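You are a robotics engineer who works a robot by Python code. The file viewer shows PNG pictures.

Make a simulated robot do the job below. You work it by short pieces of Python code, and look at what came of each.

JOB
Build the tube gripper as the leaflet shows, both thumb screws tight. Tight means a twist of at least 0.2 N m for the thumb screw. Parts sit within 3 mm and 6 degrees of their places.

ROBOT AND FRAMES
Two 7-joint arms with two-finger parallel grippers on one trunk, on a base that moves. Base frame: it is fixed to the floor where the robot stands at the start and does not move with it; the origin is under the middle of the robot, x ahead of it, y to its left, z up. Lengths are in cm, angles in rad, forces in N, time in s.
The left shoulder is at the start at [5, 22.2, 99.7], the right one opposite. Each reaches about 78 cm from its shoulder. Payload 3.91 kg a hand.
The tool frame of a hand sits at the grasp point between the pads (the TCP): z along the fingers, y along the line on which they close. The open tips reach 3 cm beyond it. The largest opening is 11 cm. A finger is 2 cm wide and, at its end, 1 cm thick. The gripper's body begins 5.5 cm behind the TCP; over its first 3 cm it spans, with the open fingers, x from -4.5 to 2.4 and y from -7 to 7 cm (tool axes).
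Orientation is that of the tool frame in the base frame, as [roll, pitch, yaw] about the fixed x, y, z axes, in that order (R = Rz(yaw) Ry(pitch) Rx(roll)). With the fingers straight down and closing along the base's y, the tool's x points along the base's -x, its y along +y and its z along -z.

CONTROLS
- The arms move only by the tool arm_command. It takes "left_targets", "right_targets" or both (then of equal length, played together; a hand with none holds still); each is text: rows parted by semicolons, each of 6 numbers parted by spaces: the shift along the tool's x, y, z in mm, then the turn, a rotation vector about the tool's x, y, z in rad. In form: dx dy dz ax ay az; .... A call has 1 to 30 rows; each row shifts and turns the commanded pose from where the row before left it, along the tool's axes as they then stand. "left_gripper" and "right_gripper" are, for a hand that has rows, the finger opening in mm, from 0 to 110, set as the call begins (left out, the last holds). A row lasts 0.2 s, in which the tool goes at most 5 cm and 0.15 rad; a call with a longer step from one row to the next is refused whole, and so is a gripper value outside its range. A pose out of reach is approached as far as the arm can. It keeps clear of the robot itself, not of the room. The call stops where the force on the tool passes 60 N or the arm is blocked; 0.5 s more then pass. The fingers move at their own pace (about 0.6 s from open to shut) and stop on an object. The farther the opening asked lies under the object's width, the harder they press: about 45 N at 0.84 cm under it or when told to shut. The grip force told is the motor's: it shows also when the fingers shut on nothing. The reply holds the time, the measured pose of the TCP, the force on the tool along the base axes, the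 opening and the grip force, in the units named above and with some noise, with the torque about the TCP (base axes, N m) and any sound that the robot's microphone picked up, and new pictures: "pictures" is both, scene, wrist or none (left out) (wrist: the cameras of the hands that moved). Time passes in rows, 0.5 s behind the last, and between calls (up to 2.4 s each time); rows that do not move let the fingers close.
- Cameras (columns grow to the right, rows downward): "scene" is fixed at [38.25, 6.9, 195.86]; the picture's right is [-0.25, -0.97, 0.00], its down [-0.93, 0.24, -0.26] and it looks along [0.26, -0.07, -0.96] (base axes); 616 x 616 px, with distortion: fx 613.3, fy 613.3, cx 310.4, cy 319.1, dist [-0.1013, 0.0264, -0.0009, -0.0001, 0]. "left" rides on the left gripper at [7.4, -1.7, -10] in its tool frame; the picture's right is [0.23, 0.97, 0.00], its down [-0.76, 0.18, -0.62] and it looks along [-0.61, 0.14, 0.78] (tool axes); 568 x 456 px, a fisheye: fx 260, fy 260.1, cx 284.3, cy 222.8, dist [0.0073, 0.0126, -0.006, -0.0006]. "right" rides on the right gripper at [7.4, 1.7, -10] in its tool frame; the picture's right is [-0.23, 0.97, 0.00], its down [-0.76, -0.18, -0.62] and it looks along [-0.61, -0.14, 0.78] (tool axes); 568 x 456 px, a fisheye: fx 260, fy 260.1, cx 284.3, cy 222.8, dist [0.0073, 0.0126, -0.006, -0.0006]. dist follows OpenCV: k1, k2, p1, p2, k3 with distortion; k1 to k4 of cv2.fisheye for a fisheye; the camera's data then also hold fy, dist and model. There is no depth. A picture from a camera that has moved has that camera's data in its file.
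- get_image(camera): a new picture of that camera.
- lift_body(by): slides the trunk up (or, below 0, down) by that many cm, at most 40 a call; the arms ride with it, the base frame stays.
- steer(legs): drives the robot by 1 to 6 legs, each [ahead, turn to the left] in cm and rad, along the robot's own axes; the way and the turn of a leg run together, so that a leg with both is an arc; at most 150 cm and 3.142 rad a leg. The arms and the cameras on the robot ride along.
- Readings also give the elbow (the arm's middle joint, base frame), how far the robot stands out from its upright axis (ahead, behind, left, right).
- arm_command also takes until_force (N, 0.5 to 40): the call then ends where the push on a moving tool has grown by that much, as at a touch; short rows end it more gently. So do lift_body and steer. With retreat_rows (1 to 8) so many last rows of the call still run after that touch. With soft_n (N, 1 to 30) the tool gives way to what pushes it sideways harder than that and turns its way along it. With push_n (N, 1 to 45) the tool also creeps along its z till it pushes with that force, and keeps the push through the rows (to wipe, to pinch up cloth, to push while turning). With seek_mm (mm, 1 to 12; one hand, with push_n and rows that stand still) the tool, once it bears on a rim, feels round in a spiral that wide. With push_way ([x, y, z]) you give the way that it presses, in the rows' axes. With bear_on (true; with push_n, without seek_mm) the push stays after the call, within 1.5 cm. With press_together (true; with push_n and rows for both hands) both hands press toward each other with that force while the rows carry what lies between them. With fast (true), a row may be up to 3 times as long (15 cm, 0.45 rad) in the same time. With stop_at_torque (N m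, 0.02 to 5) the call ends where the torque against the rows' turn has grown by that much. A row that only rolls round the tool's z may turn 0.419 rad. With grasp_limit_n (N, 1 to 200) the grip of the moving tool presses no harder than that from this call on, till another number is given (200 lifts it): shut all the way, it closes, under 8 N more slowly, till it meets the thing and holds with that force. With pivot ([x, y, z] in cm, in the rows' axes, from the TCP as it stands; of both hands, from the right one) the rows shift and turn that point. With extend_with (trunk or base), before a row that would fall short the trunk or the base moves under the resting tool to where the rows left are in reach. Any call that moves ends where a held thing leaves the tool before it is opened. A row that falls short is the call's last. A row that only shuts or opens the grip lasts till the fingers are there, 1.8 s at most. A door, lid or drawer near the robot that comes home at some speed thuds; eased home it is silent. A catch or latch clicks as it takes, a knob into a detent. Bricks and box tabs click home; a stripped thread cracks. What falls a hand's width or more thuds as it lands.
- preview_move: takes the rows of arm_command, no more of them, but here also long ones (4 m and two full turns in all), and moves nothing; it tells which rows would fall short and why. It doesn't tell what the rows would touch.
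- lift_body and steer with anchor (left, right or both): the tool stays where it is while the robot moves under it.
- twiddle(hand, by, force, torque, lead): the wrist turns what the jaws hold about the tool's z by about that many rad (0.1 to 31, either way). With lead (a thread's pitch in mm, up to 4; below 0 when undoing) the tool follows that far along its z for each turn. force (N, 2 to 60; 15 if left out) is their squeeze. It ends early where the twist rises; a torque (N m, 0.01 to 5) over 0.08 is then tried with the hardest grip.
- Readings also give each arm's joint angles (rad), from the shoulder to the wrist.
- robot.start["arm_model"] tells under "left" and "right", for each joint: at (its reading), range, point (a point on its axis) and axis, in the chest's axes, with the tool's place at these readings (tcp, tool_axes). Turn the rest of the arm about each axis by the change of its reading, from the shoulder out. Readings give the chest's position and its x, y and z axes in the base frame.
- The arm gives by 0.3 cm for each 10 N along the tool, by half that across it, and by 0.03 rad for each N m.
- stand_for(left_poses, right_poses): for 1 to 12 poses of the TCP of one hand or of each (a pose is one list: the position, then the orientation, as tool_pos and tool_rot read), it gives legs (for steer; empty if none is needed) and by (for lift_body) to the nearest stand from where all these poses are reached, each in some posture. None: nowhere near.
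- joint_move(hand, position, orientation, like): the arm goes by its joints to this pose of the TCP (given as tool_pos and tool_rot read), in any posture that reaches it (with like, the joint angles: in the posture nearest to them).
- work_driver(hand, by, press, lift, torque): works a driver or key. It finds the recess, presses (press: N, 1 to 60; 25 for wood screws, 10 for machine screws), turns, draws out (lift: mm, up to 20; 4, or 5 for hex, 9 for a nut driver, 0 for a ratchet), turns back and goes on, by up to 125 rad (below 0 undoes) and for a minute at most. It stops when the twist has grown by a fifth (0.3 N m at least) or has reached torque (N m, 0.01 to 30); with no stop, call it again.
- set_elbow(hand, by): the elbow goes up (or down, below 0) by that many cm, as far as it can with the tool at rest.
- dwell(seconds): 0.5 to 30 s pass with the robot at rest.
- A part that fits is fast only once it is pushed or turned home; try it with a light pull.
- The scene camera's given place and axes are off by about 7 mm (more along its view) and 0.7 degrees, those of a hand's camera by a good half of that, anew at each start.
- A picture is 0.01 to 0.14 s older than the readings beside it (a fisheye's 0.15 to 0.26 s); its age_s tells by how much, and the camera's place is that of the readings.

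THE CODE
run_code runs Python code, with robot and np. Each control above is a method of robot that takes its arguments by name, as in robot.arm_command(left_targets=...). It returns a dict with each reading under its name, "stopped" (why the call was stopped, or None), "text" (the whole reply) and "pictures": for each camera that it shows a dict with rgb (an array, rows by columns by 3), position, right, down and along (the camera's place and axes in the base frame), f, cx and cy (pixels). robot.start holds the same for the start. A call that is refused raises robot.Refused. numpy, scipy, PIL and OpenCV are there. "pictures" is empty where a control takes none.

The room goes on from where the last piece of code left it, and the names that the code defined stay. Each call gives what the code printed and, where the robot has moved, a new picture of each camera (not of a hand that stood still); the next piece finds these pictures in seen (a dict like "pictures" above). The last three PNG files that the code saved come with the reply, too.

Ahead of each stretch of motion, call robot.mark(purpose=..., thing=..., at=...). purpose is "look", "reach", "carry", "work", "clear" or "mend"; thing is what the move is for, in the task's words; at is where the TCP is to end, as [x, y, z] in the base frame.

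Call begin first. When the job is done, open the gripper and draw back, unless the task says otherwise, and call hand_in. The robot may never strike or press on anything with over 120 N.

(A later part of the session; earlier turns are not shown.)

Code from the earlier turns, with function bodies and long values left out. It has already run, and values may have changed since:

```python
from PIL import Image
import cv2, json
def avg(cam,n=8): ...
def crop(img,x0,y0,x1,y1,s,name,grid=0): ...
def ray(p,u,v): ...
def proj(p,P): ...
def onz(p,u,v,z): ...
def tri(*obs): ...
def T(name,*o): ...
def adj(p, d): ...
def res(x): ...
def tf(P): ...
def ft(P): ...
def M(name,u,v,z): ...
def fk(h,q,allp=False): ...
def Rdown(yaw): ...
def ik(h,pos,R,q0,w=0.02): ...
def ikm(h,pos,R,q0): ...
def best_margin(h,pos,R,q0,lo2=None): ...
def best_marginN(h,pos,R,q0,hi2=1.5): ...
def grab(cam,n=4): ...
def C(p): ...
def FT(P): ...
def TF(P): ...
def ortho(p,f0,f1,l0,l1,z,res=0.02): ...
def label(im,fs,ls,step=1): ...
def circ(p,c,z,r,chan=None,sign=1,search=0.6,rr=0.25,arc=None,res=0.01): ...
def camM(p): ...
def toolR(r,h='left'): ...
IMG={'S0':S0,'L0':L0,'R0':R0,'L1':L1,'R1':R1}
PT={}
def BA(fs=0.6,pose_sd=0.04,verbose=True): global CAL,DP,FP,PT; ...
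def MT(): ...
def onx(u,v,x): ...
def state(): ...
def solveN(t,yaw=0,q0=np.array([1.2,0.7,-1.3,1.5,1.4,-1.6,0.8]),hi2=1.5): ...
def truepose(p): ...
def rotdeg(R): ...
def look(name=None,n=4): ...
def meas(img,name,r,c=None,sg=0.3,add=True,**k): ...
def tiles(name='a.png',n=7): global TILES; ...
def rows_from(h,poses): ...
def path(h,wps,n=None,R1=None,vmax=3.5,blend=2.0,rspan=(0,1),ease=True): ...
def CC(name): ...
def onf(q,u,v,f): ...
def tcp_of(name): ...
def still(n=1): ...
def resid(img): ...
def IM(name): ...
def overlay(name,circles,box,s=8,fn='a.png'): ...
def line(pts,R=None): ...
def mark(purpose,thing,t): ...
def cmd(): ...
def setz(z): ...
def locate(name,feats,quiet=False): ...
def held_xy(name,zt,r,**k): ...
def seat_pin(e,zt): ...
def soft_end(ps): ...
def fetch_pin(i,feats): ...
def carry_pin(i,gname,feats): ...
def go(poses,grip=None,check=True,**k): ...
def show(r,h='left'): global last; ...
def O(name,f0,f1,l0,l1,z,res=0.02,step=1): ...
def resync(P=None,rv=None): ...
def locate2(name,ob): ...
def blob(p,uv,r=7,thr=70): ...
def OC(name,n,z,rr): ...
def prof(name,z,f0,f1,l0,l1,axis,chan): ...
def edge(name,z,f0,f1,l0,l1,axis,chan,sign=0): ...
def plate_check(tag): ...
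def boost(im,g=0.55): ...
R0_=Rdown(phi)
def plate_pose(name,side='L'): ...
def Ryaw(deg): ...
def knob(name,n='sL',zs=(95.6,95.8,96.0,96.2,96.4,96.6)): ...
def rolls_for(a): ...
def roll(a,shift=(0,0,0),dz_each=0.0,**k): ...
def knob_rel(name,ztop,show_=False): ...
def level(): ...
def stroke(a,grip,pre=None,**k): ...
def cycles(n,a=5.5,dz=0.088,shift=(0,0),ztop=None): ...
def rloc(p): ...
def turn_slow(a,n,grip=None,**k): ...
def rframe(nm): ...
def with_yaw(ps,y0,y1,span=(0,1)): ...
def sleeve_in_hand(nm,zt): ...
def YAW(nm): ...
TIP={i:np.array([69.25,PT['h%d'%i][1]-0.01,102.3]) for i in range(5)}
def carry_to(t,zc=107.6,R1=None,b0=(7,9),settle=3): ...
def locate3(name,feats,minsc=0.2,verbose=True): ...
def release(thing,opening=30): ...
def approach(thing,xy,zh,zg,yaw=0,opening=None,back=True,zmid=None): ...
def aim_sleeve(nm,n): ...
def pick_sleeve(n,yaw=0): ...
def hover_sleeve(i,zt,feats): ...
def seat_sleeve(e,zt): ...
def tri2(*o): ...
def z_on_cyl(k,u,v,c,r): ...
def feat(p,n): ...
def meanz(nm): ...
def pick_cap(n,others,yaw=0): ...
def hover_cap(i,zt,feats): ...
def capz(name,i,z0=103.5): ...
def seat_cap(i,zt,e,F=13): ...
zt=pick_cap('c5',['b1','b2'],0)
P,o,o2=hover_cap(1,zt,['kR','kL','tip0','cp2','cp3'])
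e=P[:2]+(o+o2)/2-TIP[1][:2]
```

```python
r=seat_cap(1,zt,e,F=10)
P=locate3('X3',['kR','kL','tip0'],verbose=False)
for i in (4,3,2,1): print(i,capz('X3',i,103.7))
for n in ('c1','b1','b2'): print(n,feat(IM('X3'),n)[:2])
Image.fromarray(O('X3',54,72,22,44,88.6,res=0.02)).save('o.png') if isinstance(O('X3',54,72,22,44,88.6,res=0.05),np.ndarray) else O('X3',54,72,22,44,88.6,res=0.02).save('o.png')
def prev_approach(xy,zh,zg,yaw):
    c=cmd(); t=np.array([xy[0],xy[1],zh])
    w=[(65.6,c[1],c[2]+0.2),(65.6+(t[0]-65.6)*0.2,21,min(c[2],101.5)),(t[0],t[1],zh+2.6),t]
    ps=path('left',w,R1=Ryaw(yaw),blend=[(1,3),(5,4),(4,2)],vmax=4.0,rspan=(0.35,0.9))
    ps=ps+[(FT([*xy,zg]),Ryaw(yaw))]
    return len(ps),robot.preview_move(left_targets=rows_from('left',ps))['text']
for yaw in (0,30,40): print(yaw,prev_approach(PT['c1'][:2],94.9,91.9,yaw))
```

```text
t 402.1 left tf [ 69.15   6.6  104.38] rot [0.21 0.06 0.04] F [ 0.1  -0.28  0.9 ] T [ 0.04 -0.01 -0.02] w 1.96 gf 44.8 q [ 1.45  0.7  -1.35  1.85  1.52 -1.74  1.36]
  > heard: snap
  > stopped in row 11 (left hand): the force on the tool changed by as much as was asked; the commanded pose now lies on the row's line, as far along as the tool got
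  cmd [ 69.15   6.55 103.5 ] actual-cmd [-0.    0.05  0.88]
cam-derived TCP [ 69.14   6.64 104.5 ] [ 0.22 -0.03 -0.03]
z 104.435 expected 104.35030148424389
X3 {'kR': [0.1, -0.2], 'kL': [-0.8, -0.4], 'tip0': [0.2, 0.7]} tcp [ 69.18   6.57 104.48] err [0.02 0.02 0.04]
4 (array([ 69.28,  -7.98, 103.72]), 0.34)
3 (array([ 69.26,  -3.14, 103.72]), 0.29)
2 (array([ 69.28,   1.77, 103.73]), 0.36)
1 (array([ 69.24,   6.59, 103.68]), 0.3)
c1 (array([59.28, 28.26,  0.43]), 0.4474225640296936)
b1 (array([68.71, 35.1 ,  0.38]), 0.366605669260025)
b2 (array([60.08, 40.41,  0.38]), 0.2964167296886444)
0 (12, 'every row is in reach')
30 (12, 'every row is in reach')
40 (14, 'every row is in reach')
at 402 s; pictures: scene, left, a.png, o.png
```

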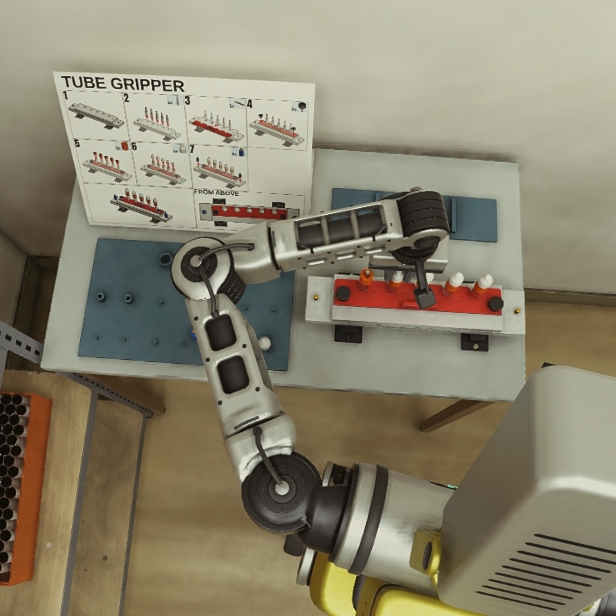

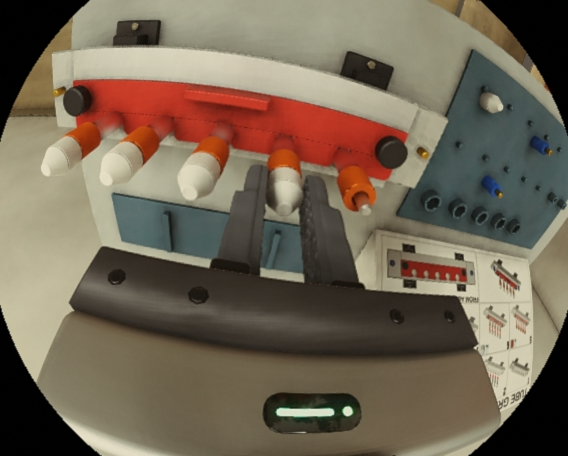

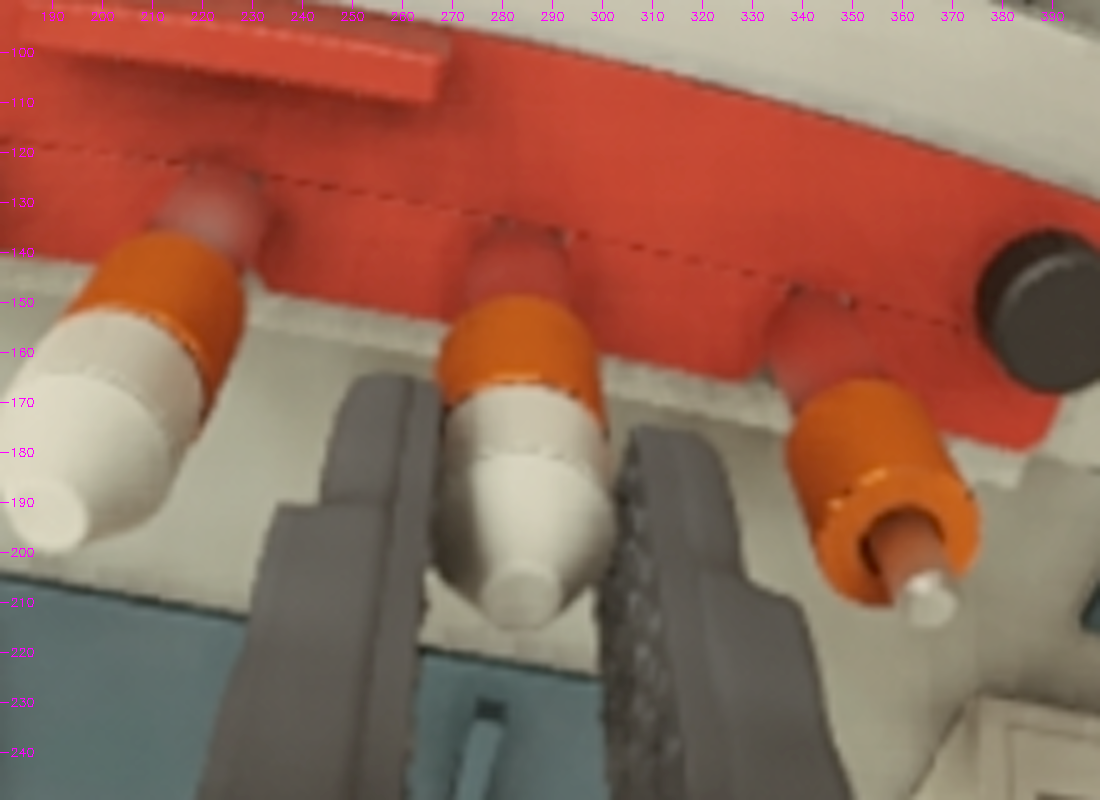

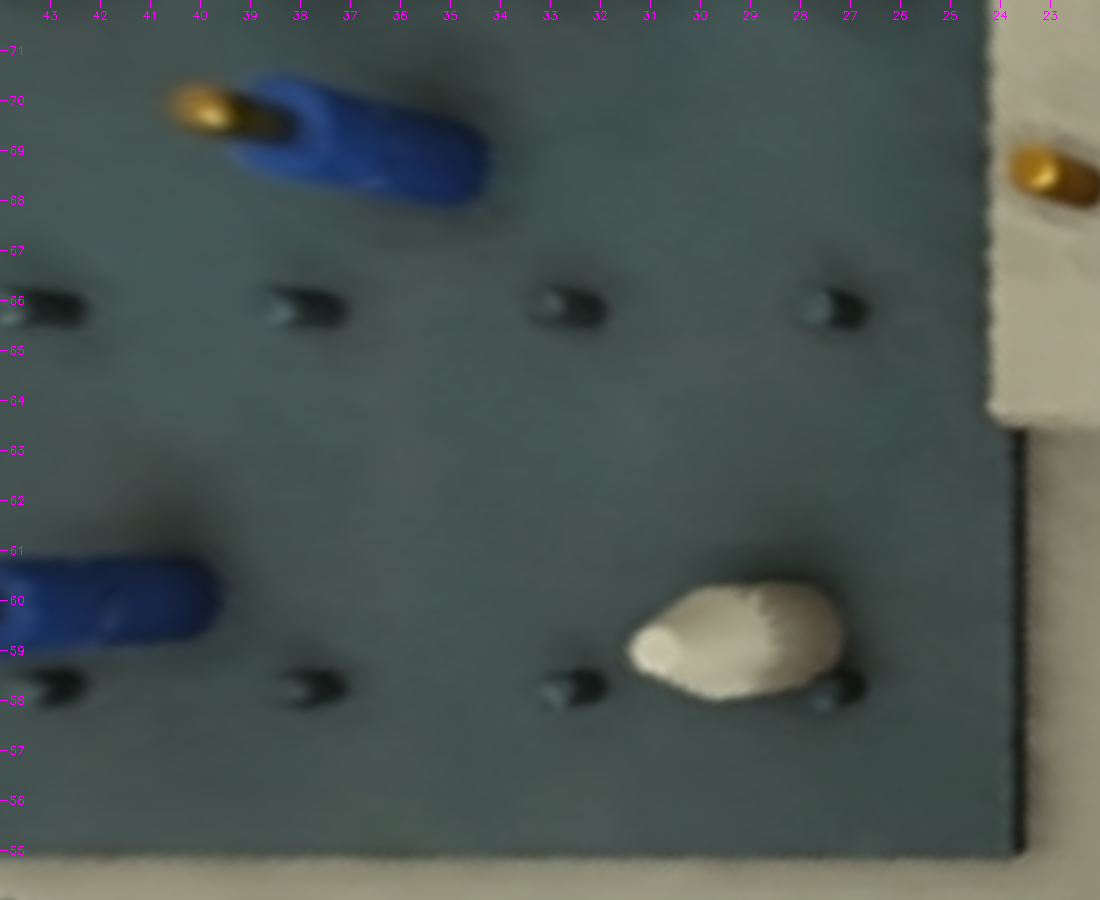

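```python
for i in (4,3,2,1): PT['cp%d'%i]=np.array([*TIP[i][:2],103.70])
release('white cap')
zt=pick_cap('c1',['b1','b2'],35)
P,o,o2=hover_cap(0,zt,['kR','kL','cp1','cp2','cp3'])
e=P[:2]+(o+o2)/2-TIP[0][:2]; print('e',e,'zt',zt)
```

```text
t 402.7 left tf [ 69.11   6.58 104.54] rot [0.21 0.06 0.04] F [-0.38  0.19 -0.1 ] T [-0.02 -0.03  0.01] w 2.99 gf 0.0 q [ 1.45  0.69 -1.35  1.85  1.52 -1.74  1.36]
  cmd [ 69.15   6.55 104.44] actual-cmd [-0.04  0.03  0.11]
t 405.4 left tf [59.01 28.19 94.85] rot [ 0.47 -0.03 35.  ] F [ 0.26 -0.76  0.2 ] T [-0.01 -0.01  0.01] w 3.18 gf 0.1 q [ 1.1   1.57 -1.4   2.33  1.36 -1.36  1.62]
  cmd [59.25 28.04 94.9 ] actual-cmd [-0.24  0.15 -0.05]
cam-derived TCP [59.18 28.27 94.91] [ 0.57 -0.14 35.04]
c1 rel [0.22 0.04] 0.37
t 406.4 left tf [59.29 28.11 91.93] rot [ 0.47 -0.03 35.  ] F [-0.07  0.82  0.4 ] T [ 0.03  0.01 -0.02] w 3.18 gf 0.1 q [ 1.04  1.53 -1.44  2.28  1.28 -1.29  1.63]
  cmd [59.25 28.04 91.92] actual-cmd [0.04 0.07 0.01]
t 407.0 left tf [59.35 27.98 91.82] rot [ 0.47 -0.03 35.  ] F [ 0.31  1.27 -0.3 ] T [ 0.02 -0.04 -0.01] w 1.91 gf 45.3 q [ 1.04  1.53 -1.44  2.29  1.28 -1.29  1.63]
  cmd [59.25 28.04 91.92] actual-cmd [ 0.1  -0.06 -0.1 ]
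cam-derived TCP [59.27 28.11 92.05] [ 0.5  -0.08 34.94]
X1 {} tcp [59.27 28.11 92.05] err [0.02 0.07 0.13]
grip z 91.99164084535343
t 410.4 left tf [ 69.39  11.37 106.18] rot [ 0.44  0.17 -0.14] F [-0.44 -0.26 -0.4 ] T [-0.02  0.06 -0.02] w 1.9 gf 44.7 q [ 1.43  0.84 -1.27  1.91  1.54 -1.79  1.27]
  cmd [ 69.17  11.46 106.29] actual-cmd [ 0.22 -0.1  -0.11]
cam-derived TCP [ 69.39  11.45 106.26] [ 0.32  0.14 -0.13]
X2 {'kL': [0.0, -0.6], 'cp1': [0.1, -0.2], 'cp2': [-0.5, 0.1], 'cp3': [0.6, 1.1]} tcp [ 69.45  11.43 106.25] err [ 0.28 -0.04 -0.05]
cap top [0.09 0.03] 0.32 base [ 0.09 -0.01] 0.72
e [0.29 0.05] zt 0.7916408453534274
at 410 s; pictures: scene, left, c.png, a.png
```

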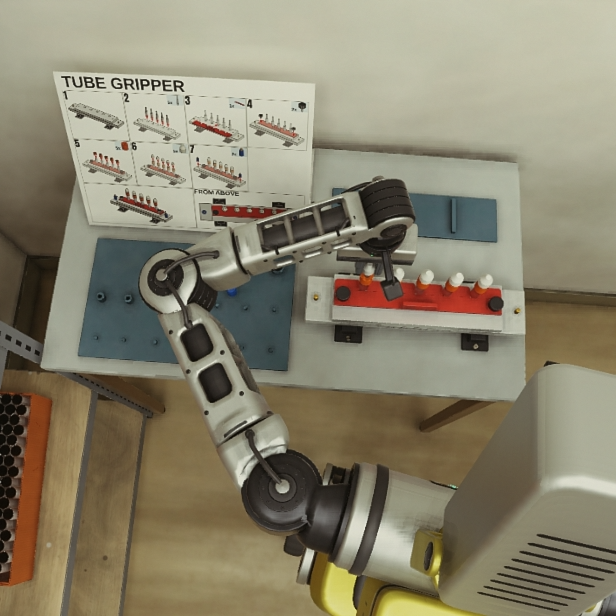

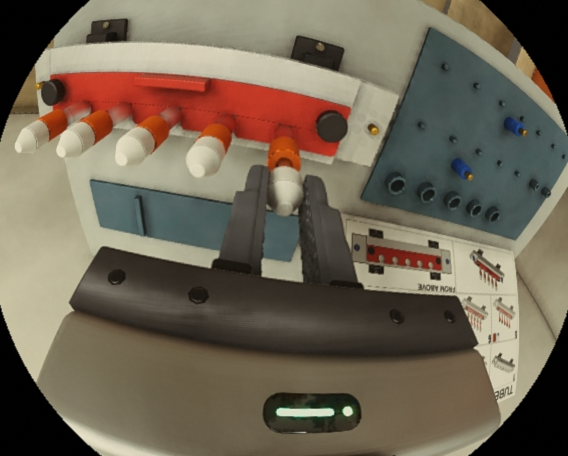

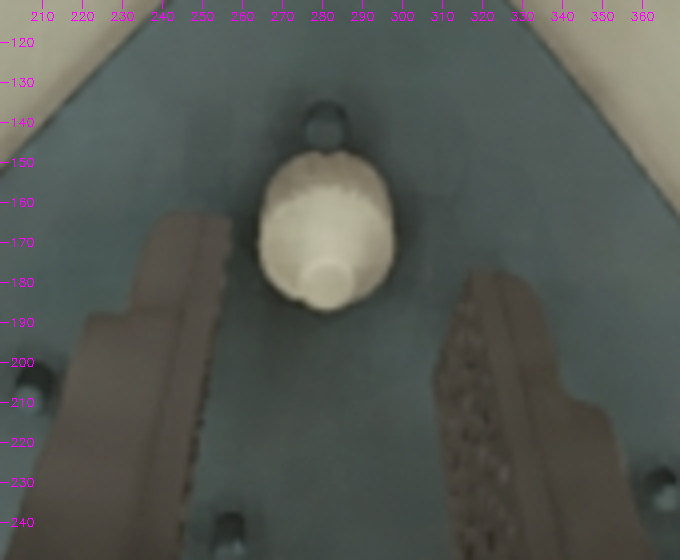

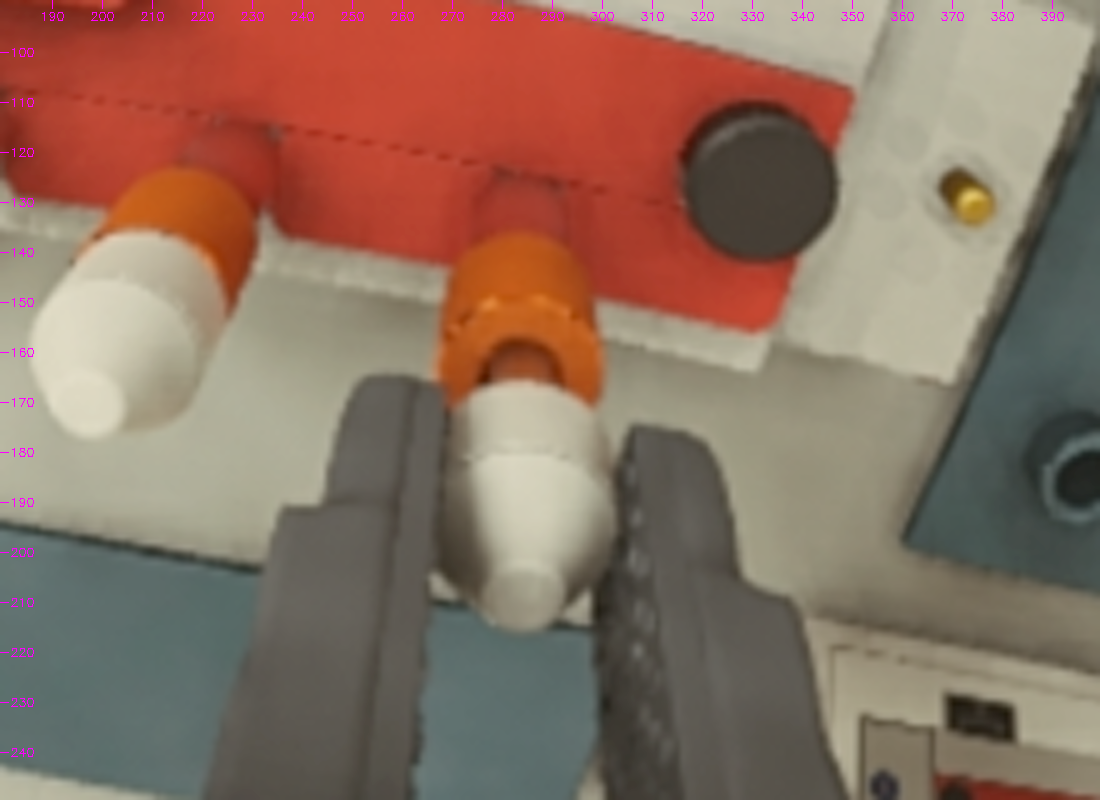

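```python
IMG['H0']=IMG['X2']; DP['H0']=DP['X2']
r=seat_cap(0,zt,e,F=10)
P=locate3('X3',['kR','kL','cp1','cp2','cp3'],verbose=False)
for i in (3,2,1,0): print(i,capz('X3',i,103.7))
PT['stL']=np.array([67.25,19.55,93.47]); PT['stR']=np.array([67.25,-16.1,93.47])
for nm in ('H0','X3'): print(nm,feat(IM(nm),'stL')[:2])
pl=grab('left',8)
crop(pl,330,205,540,410,6,'l.png',0)
im=Image.open('l.png').rotate(180); im.save('l.png')
ps=grab('scene',8); crop(ps,185,135,320,235,9,'s.png',0)
```

```text
t 413.4 left tf [ 69.17  11.42 104.4 ] rot [ 0.43 -0.17 -0.08] F [ 0.54 -0.34  0.9 ] T [-0.02 -0.02  0.01] w 1.9 gf 45.3 q [ 1.39  0.84 -1.28  1.93  1.5  -1.76  1.28]
  > heard: snap
  > stopped in row 13 (left hand): the force on the tool changed by as much as was asked; the commanded pose now lies on the row's line, as far along as the tool got
  cmd [ 69.16  11.37 103.54] actual-cmd [0.01 0.05 0.86]
cam-derived TCP [ 69.18  11.38 104.47] [ 0.34 -0.15 -0.13]
z 104.42 expected 104.39164084535342
X3 {'kL': [0.0, 0.6], 'cp1': [0.1, -0.0], 'cp2': [-0.6, -0.4], 'cp3': [0.4, 0.1]} tcp [ 69.14  11.41 104.32] err [-0.02  0.04 -0.1 ]
3 (array([ 69.23,  -3.16, 103.72]), 0.36)
2 (array([ 69.28,   1.73, 103.69]), 0.34)
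1 (array([ 69.25,   6.54, 103.71]), 0.37)
0 (array([ 69.14,  11.76, 104.26]), 0.35)
H0 (array([67.39, 19.65,  0.36]), 0.5028364658355713)
X3 (array([67.3 , 19.63,  0.35]), 0.5080080628395081)
at 413 s; pictures: scene, left, a.png, l.png, s.png
```

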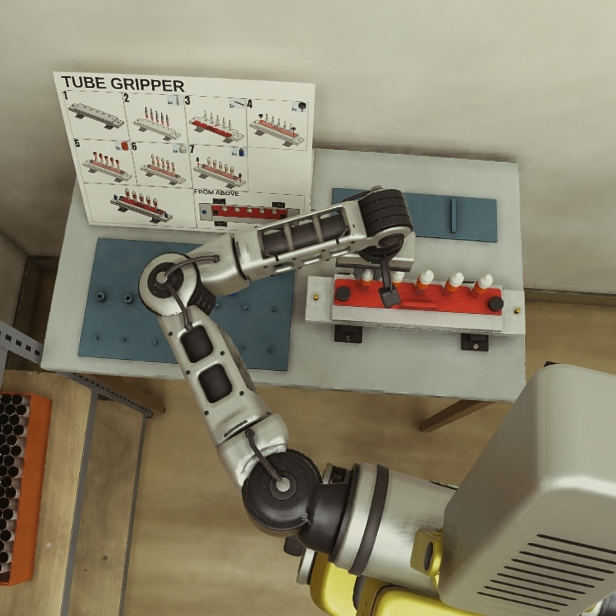

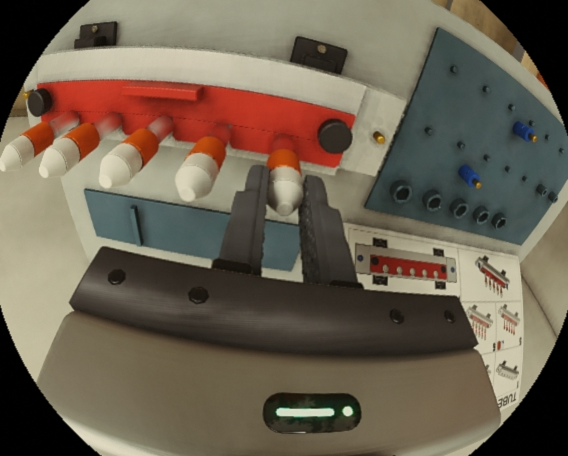

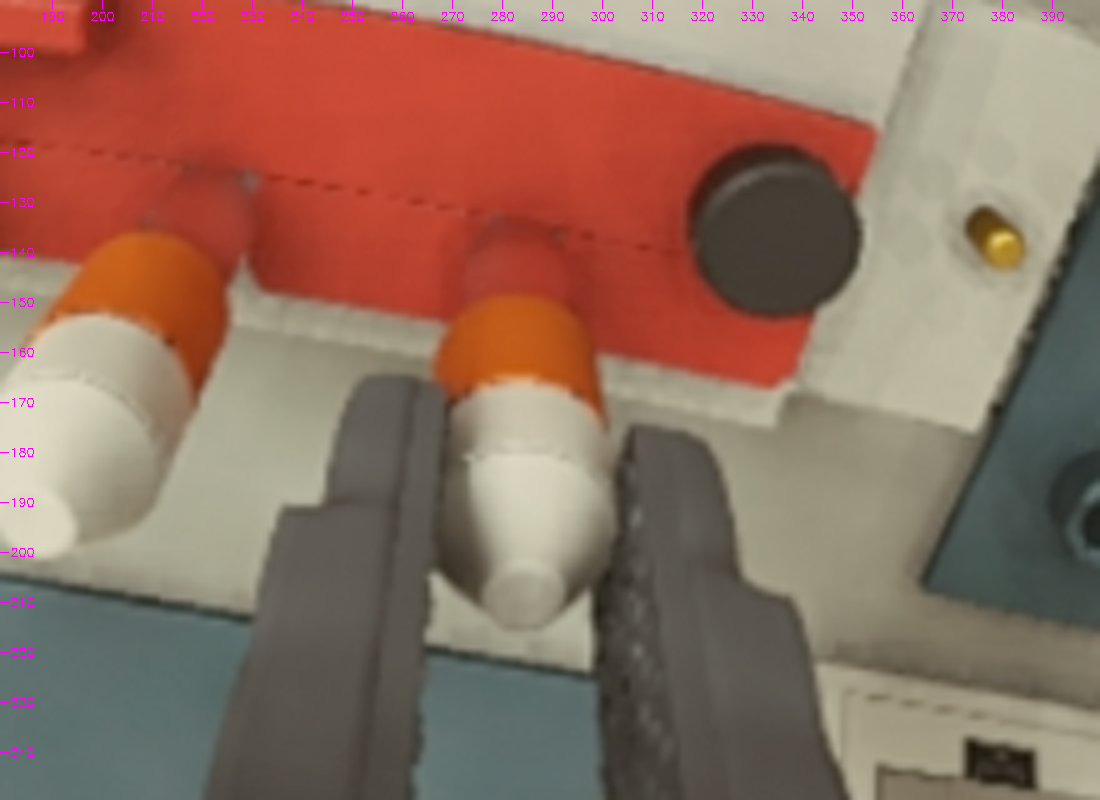

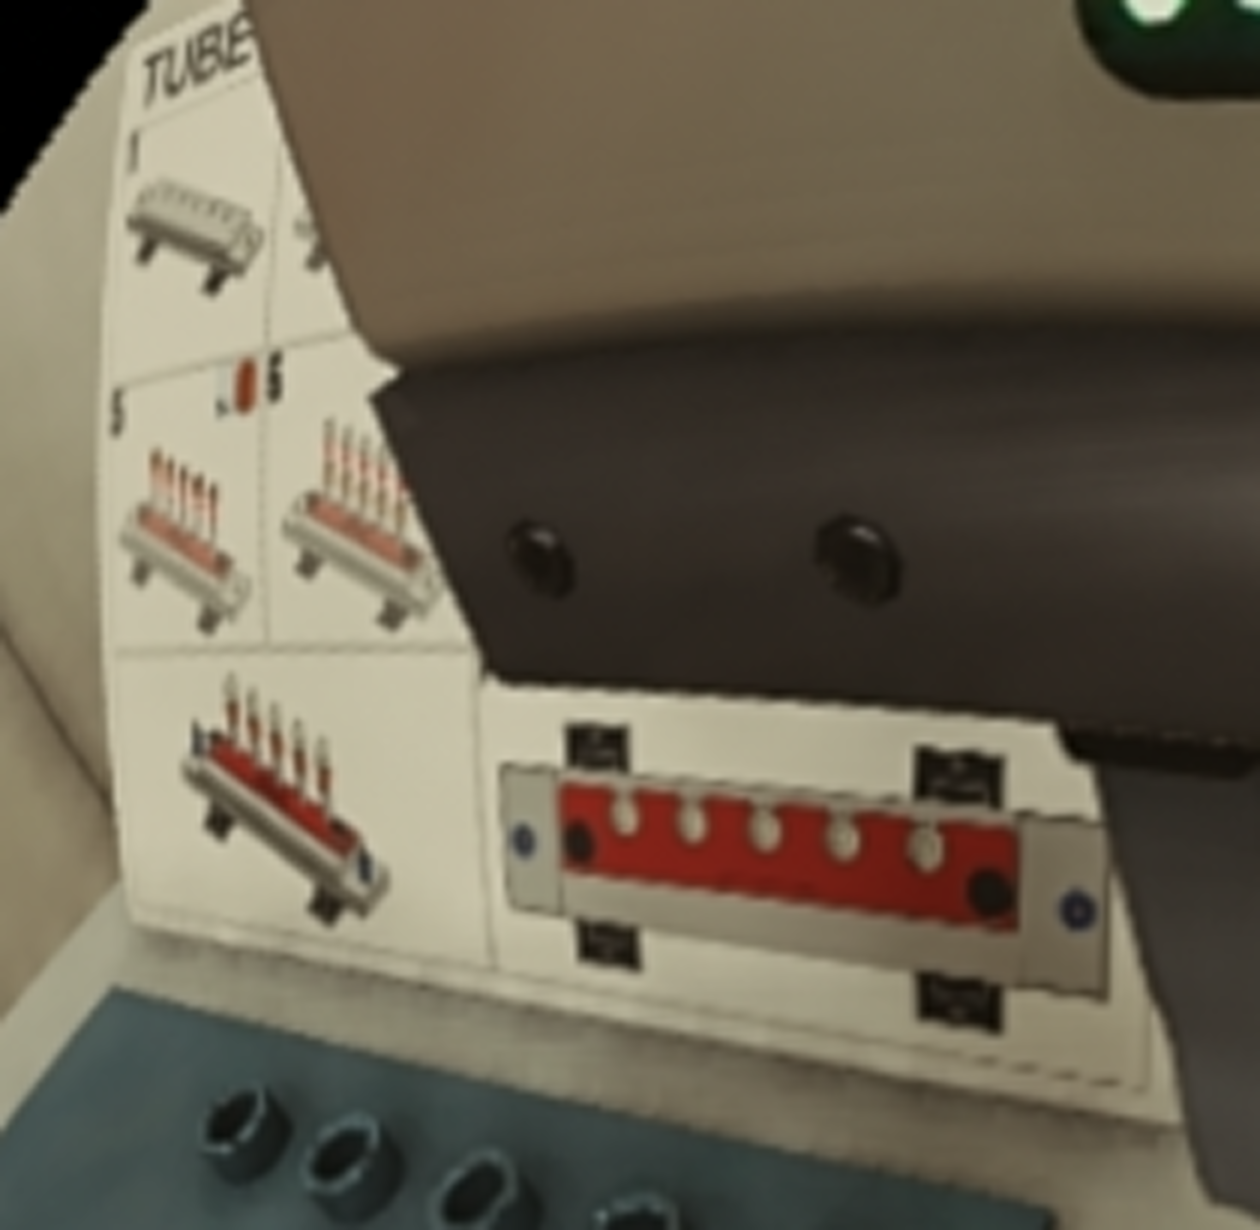

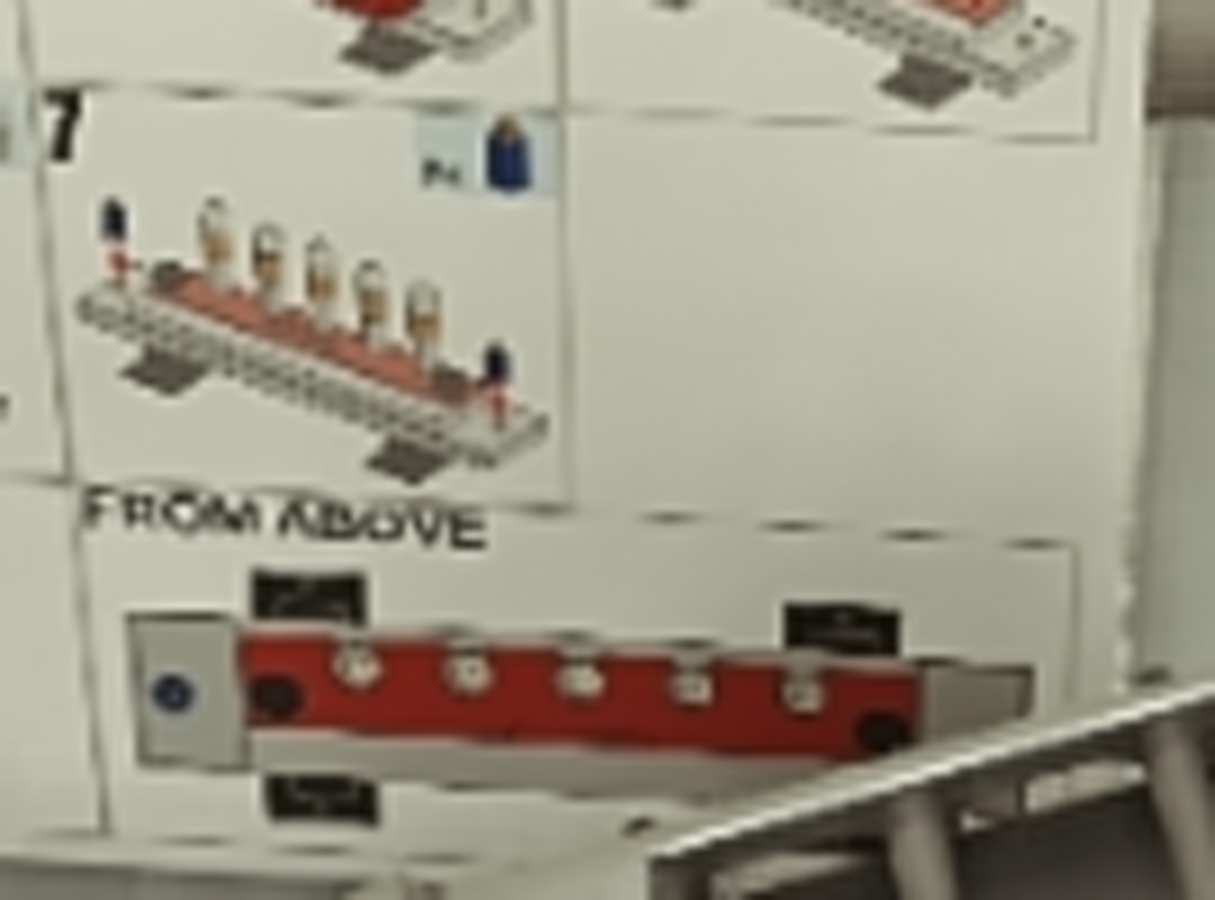

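```python
IMG['H1']=IMG['X3']; DP['H1']=DP['X3']
p=IM('H1'); Pt,Rt=tcp_of('H1')
def rayd(p,uv):
    q=C(p); K=np.array([[260,0,284.3],[0,260.1,222.8],[0,0,1]]); D=np.array([0.0073,0.0126,-0.006,-0.0006])
    x=cv2.fisheye.undistortPoints(np.array([[uv]],float),K,D)[0,0]
    d=np.array(q['right'])*x[0]+np.array(q['down'])*x[1]+np.array(q['along']); return np.array(q['position']),d/np.linalg.norm(d)
for uv in [(104,247),(457,295),(70,302),(478,345)]:
    o_,d_=rayd(p,uv); ot=Rt.T@(o_-FT(Pt)); dt=Rt.T@d_
    print(uv,'on z=-5.5',(ot+dt*(-5.5-ot[2])/dt[2]).round(2),'on x=2.4',(ot+dt*(2.4-ot[0])/dt[0]).round(2))
print(list(IMG.keys()))
for nm in IMG:
    q=IMG[nm]
    if q.get('cam')!='left' or nm not in DP: continue
    for n in ('stL','stR'):
        uv=proj(C(IM(nm)),FT(PT[n]))
        if 20<uv[0]<548 and 15<uv[1]<240 and np.hypot(uv[0]-284,uv[1]-223)<250:
            x,sc,uv=feat(IM(nm),n)
            if sc>0.25: print(nm,n,'cam',TF(C(IM(nm))['position']).round(1),x,round(sc,2))
```

```text
(104, 247) on z=-5.5 [ 2.06 -5.52 -5.5 ] on x=2.4 [ 2.4  -5.27 -5.77]
(457, 295) on z=-5.5 [ 2.17  5.67 -5.5 ] on x=2.4 [ 2.4   5.34 -5.69]
(70, 302) on z=-5.5 [-2.21 -8.75 -5.5 ] on x=2.4 [ 2.4  -5.33 -7.54]
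(478, 345) on z=-5.5 [-2.47 12.21 -5.5 ] on x=2.4 [ 2.4  5.3 -7.6]
['S0', 'L0', 'R0', 'L1', 'R1', 'L2', 'L3', 'R2', 'L4', 'L5', 'L6', 'G3', 'H3', 'tmp', 'G2', 'H2', 'G1', 'H1', 'G0', 'H0', 'P0', 'P1', 'P2', 'P3', 'P4', 'S2', 'P5', 'S3', 'S4', 'P6', 'P7', 'S5', 'P8', 'S6', 'P9', 'S7', 'T0', 'S8', 'T1', 'T2', 'S9', 'T3', 'T4', 'T5', 'T6', 'T7', 'T8', 'T9', 'R4', 'S10', 'U0', 'U1', 'U2', 'U3', 'U4', 'U5', 'U6', 'U7', 'U8', 'S11', 'V0', 'V1', 'S12', 'V2', 'V3', 'W0', 'W1', 'W2', 'W3', 'X0', 'X1', 'X2', 'X3']
L1 stL cam [ 54.1  16.5 127.9] [67.33 19.56  0.37] 0.41
L2 stL cam [ 65.2  25.1 117.6] [67.26 19.44  0.33] 0.59
L3 stL cam [ 66.6  25.1 111.3] [67.25 19.43  0.35] 0.69
L4 stL cam [ 66.5  25.2 105. ] [67.27 19.35  0.36] 0.72
L5 stL cam [ 62.1  -9.7 112. ] [67.33 20.02  0.37] 0.36
L5 stR cam [ 62.1  -9.7 112. ] [ 67.3  -16.25   0.36] 0.65
L6 stR cam [ 62.   -9.7 109. ] [ 67.34 -16.26   0.36] 0.63
H3 stL cam [ 61.9  -4.6 111.9] [67.38 19.95  0.38] 0.37
H3 stR cam [ 61.9  -4.6 111.9] [ 67.31 -16.3    0.36] 0.54
H2 stL cam [ 61.7  -0.1 111.7] [67.34 19.87  0.38] 0.43
H2 stR cam [ 61.7  -0.1 111.7] [ 67.31 -16.42   0.36] 0.45
H1 stL cam [ 61.8   9.7 114. ] [67.3  19.63  0.35] 0.51
H0 stL cam [ 62.2   9.7 116. ] [67.39 19.65  0.36] 0.5
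P2 stR cam [ 56.    0.1 108.4] [ 67.47 -16.37   0.37] 0.43
P3 stR cam [ 56.1   0.1 107.7] [ 67.49 -16.45   0.38] 0.42
P4 stL cam [ 59.2   0.  107.7] [67.47 20.01  0.37] 0.44
P4 stR cam [ 59.2   0.  107.7] [ 67.49 -16.41   0.37] 0.44
P5 stL cam [ 59.2   0.  107.7] [67.53 20.11  0.37] 0.43
P5 stR cam [ 59.2   0.  107.7] [ 67.5  -16.41   0.37] 0.44
P6 stL cam [ 59.2   0.  107.7] [67.53 20.1   0.37] 0.44
P6 stR cam [ 59.2   0.  107.7] [ 67.5  -16.41   0.37] 0.44
P7 stL cam [ 59.2   0.  107.7] [67.5  20.02  0.38] 0.43
P7 stR cam [ 59.2   0.  107.7] [ 67.56 -16.47   0.37] 0.42
P8 stL cam [ 59.2   0.  107.7] [67.76 19.98  0.38] 0.42
P8 stR cam [ 59.2   0.  107.7] [ 67.75 -16.55   0.38] 0.43
P9 stL cam [ 59.2   0.  107.7] [67.66 20.1   0.38] 0.46
P9 stR cam [ 59.2   0.  107.7] [ 67.58 -16.41   0.36] 0.46
T2 stL cam [ 60.   13.2 110.7] [67.36 19.72  0.36] 0.59
T3 stL cam [ 60.2  13.2 109.2] [67.35 19.73  0.37] 0.6
T4 stL cam [ 60.   13.2 108.8] [67.4  19.67  0.37] 0.62
T5 stL cam [ 73.8  11.1 108.3] [67.41 20.06  0.32] 0.49
T6 stL cam [ 60.   15.6 108.1] [67.37 19.67  0.36] 0.61
T7 stL cam [ 74.4  11.8 108.6] [67.09 19.71  0.33] 0.64
T8 stL cam [ 69.    7.7 108.4] [66.77 19.94  0.37] 0.48
T9 stL cam [ 62.5  20.5 108.1] [67.17 19.41  0.37] 0.65
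U2 stR cam [ 66.5 -19.2 110.1] [ 67.3  -16.04   0.38] 0.64
U3 stR cam [ 66.4 -19.1 109.5] [ 67.17 -15.97   0.38] 0.66
U4 stR cam [ 66.4 -18.8 108.4] [ 67.2  -15.82   0.38] 0.7
U6 stR cam [ 66.5 -18.8 108.4] [ 67.32 -15.88   0.38] 0.7
V0 stL cam [ 55.6  31.5 104.6] [67.6  19.16  0.38] 0.47
V2 stL cam [ 62.1  -9.7 116.9] [67.29 19.99  0.38] 0.32
V2 stR cam [ 62.1  -9.7 116.9] [ 67.28 -16.22   0.34] 0.57
W2 stL cam [ 62.    9.7 116.3] [67.34 19.64  0.35] 0.48
X0 stL cam [ 54.1  22.6 104.6] [67.76 19.63  0.38] 0.55
X1 stL cam [ 54.2  22.5 101.7] [67.94 19.43  0.38] 0.5
X2 stL cam [ 62.2   9.7 116. ] [67.39 19.65  0.36] 0.5
X3 stL cam [ 61.8   9.7 114. ] [67.3  19.63  0.35] 0.51
at 413 s; pictures: none, as the robot has not moved
```

```python
def tri_st(n):
    A=[];B=[]
    for nm in ['L2','L3','L4','L5','L6','H3','H2','H1','H0','T2','T3','T4','T6','T7','U2','U3','V2','W2','P4']:
        q=IM(nm); uv=proj(C(q),FT(PT[n]))
        if not(20<uv[0]<548 and 15<uv[1]<240 and np.hypot(uv[0]-284,uv[1]-223)<250): continue
        x,sc,uv=feat(q,n)
        if sc<0.3: continue
        o_=TF(C(q)['position']); d=np.array([x[0],x[1],PT[n][2]-0.05])-o_; d/=np.linalg.norm(d); M=(np.eye(3)-np.outer(d,d))*sc
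        A.append(M);B.append(M@o_)
    return np.linalg.lstsq(np.vstack(A),np.concatenate(B),rcond=None)[0]
for n in ('stL','stR'): print(n,tri_st(n))
PT['cp0']=np.array([*TIP[0][:2],103.70])
release('white cap')
approach('blue part',PT['b1'][:2],95.6,92.25,0,opening=30)
look('Y0'); P=meanz('Y0')
x,sc,uv=feat(IM('Y0'),'b1'); d=x[:2]-P[:2]; print('b1 rel',d,sc,x)
x2,sc2,uv=circ(IM('Y0'),PT['b1'][:2],88.6,0.8,chan=[-1.5,0,1.5],sign=-1,search=0.6,rr=0.1,arc=(125,235)); print('base',x2,x2[:2]-P[:2],sc2)
Image.fromarray(boost(crop(IMG['Y0'],200,100,370,240,6,'c.png',10),0.8)).save('c.png')
```

```text
stL [67.24 19.54 93.75]
stR [ 67.21 -16.09  93.79]
t 413.9 left tf [ 69.17  11.43 104.4 ] rot [ 0.43 -0.06 -0.08] F [ 0.19 -0.25  0.  ] T [-0.02  0.05  0.02] w 2.97 gf 0.0 q [ 1.39  0.84 -1.28  1.93  1.5  -1.76  1.28]
  cmd [ 69.16  11.37 104.42] actual-cmd [ 0.01  0.06 -0.02]
t 416.6 left tf [68.58 35.08 95.54] rot [ 0.43 -0.06 -0.08] F [0.28 0.1  0.3 ] T [-0.02 -0.04  0.03] w 2.97 gf 0.0 q [ 1.09  1.49 -1.28  1.89  1.47 -1.41  0.62]
  cmd [68.7  34.88 95.6 ] actual-cmd [-0.12  0.2  -0.06]
cam-derived TCP [68.76 35.13 95.52] [ 0.44 -0.08 -0.31]
b1 rel [ 0.06 -0.11] 0.7919765114784241 [68.82 35.02  0.37]
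base [68.77 34.98  0.84] [ 0.01 -0.16] 0.3446400463581085
at 417 s; pictures: scene, left, c.png
```

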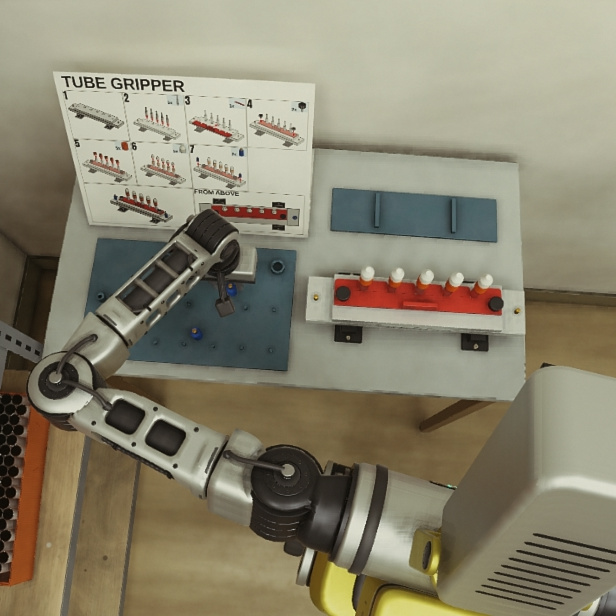

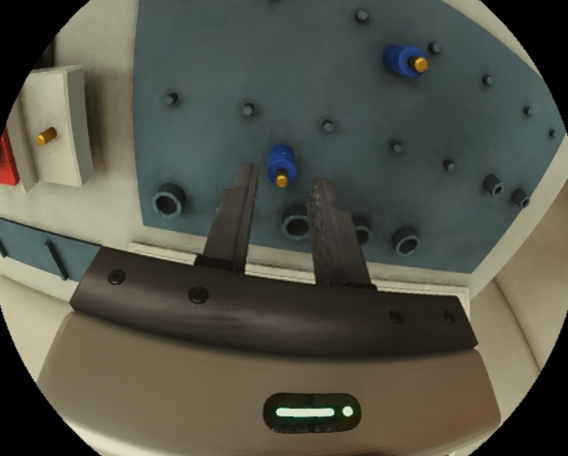

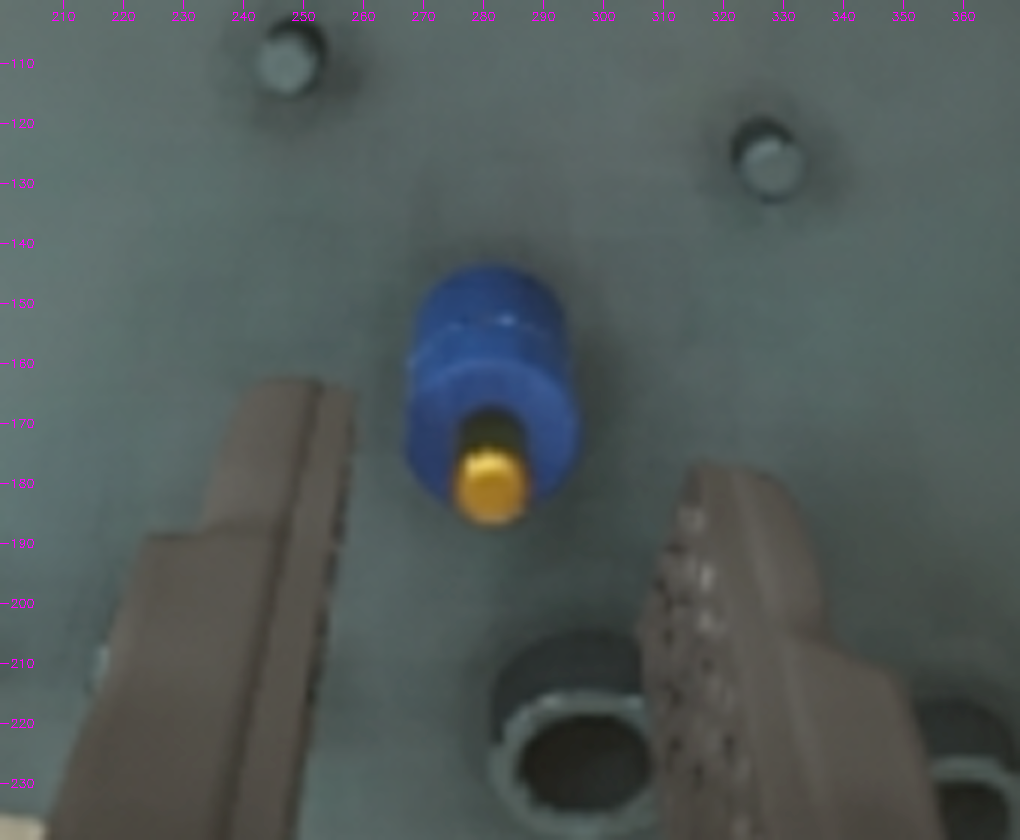

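```python
PT['stL']=np.array([67.24,19.54,93.8]); PT['stR']=np.array([67.21,-16.09,93.83])
crop(IMG['Y0'],10,90,110,190,8,'o.png',10)
d=np.array([0.04,-0.13])
def grip_blue(n,d,P):
    resync([*(PT[n][:2]-d),P[2]])
    go(path('left',[(*PT[n][:2],92.25)],n=3))
    r=go(still(),grip=0); assert 1.3<r['left_grip_width']<1.8
    look('Y1'); z=meanz('Y1')[2]; print('grip z',z); return z-88.6      # depth of the part's bottom under the TCP
def held_blue(nm,zb):
    x,o,sc=held_xy(nm,zb-3.49,0.36,chan=[1,0.5,-1.5],sign=-1,search=0.4,rr=0.1)
    x2,o2,sc2=held_xy(nm,zb,0.83,chan=[-1.5,0,1.5],sign=-1,search=0.4,rr=0.01,arc=(125,235))
    print('brass',o,round(sc,2),'base',o2,round(sc2,2)); return o,o2
zb=grip_blue('b1',d,P)
held_blue('Y1',zb)
t=np.array([PT['stL'][0]-0.05,PT['stL'][1]+0.05,93.75+2.6+zb]); mark('carry','blue part',[*t[:2],92.3+zb])
carry_to(t,zc=t[2]+0.6,R1=R0_,b0=(6,7))
p=look('Y2'); P=locate3('Y2',['kL','cp0','cp1','cp2','b2'],verbose=True)
o,o2=held_blue('Y2',zb); print('stud',feat(IM('Y2'),'stL'))
Image.fromarray(boost(crop(p,190,90,370,230,6,'a.png',10),0.8)).save('a.png')
```

```text
t 417.7 left tf [68.64 34.86 92.24] rot [ 0.43 -0.06 -0.08] F [-0.89  0.12  0.2 ] T [ 0.02 -0.    0.02] w 2.97 gf 0.1 q [ 1.03  1.46 -1.32  1.87  1.43 -1.32  0.63]
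  cmd [68.7  34.88 92.25] actual-cmd [-0.06 -0.02 -0.01]
t 418.2 left tf [68.62 34.88 92.23] rot [ 0.43 -0.06 -0.08] F [ 0.38  0.13 -0.5 ] T [0.01 0.01 0.  ] w 1.65 gf 44.8 q [ 1.03  1.46 -1.32  1.87  1.43 -1.32  0.63]
  cmd [68.7  34.88 92.25] actual-cmd [-0.08 -0.   -0.02]
cam-derived TCP [68.69 34.96 92.37] [ 0.46 -0.2  -0.2 ]
grip z 92.28312228910926
brass [0.24 0.04] 0.62 base [0.1  0.02] 0.26
t 420.5 left tf [67.13 19.65 99.96] rot [ 0.32  0.17 -0.08] F [-0.83  0.56 -0.2 ] T [ 0.   -0.03 -0.02] w 1.65 gf 45.8 q [ 1.27  1.14 -1.28  2.07  1.47 -1.65  1.12]
  cmd [ 67.19  19.59 100.03] actual-cmd [-0.06  0.06 -0.07]
cam-derived TCP [67.14 19.73 99.99] [ 0.31  0.19 -0.13]
   kL [67.44 15.    1.24] [-0.01  0.08] 0.62
   b2 [60.05 40.34  0.38] [0.05 0.03] 0.49
Y2 {'kL': [-0.1, 0.0], 'b2': [0.1, -0.1]} tcp [ 67.1   19.66 100.07] err [-0.09  0.07  0.03]
brass [0.23 0.02] 0.45 base [0.07 0.01] 0.7
stud (array([67.27, 19.53,  0.38]), 0.5137369632720947, array([280.87, 161.34]))
at 421 s; pictures: scene, left, o.png, a.png
```

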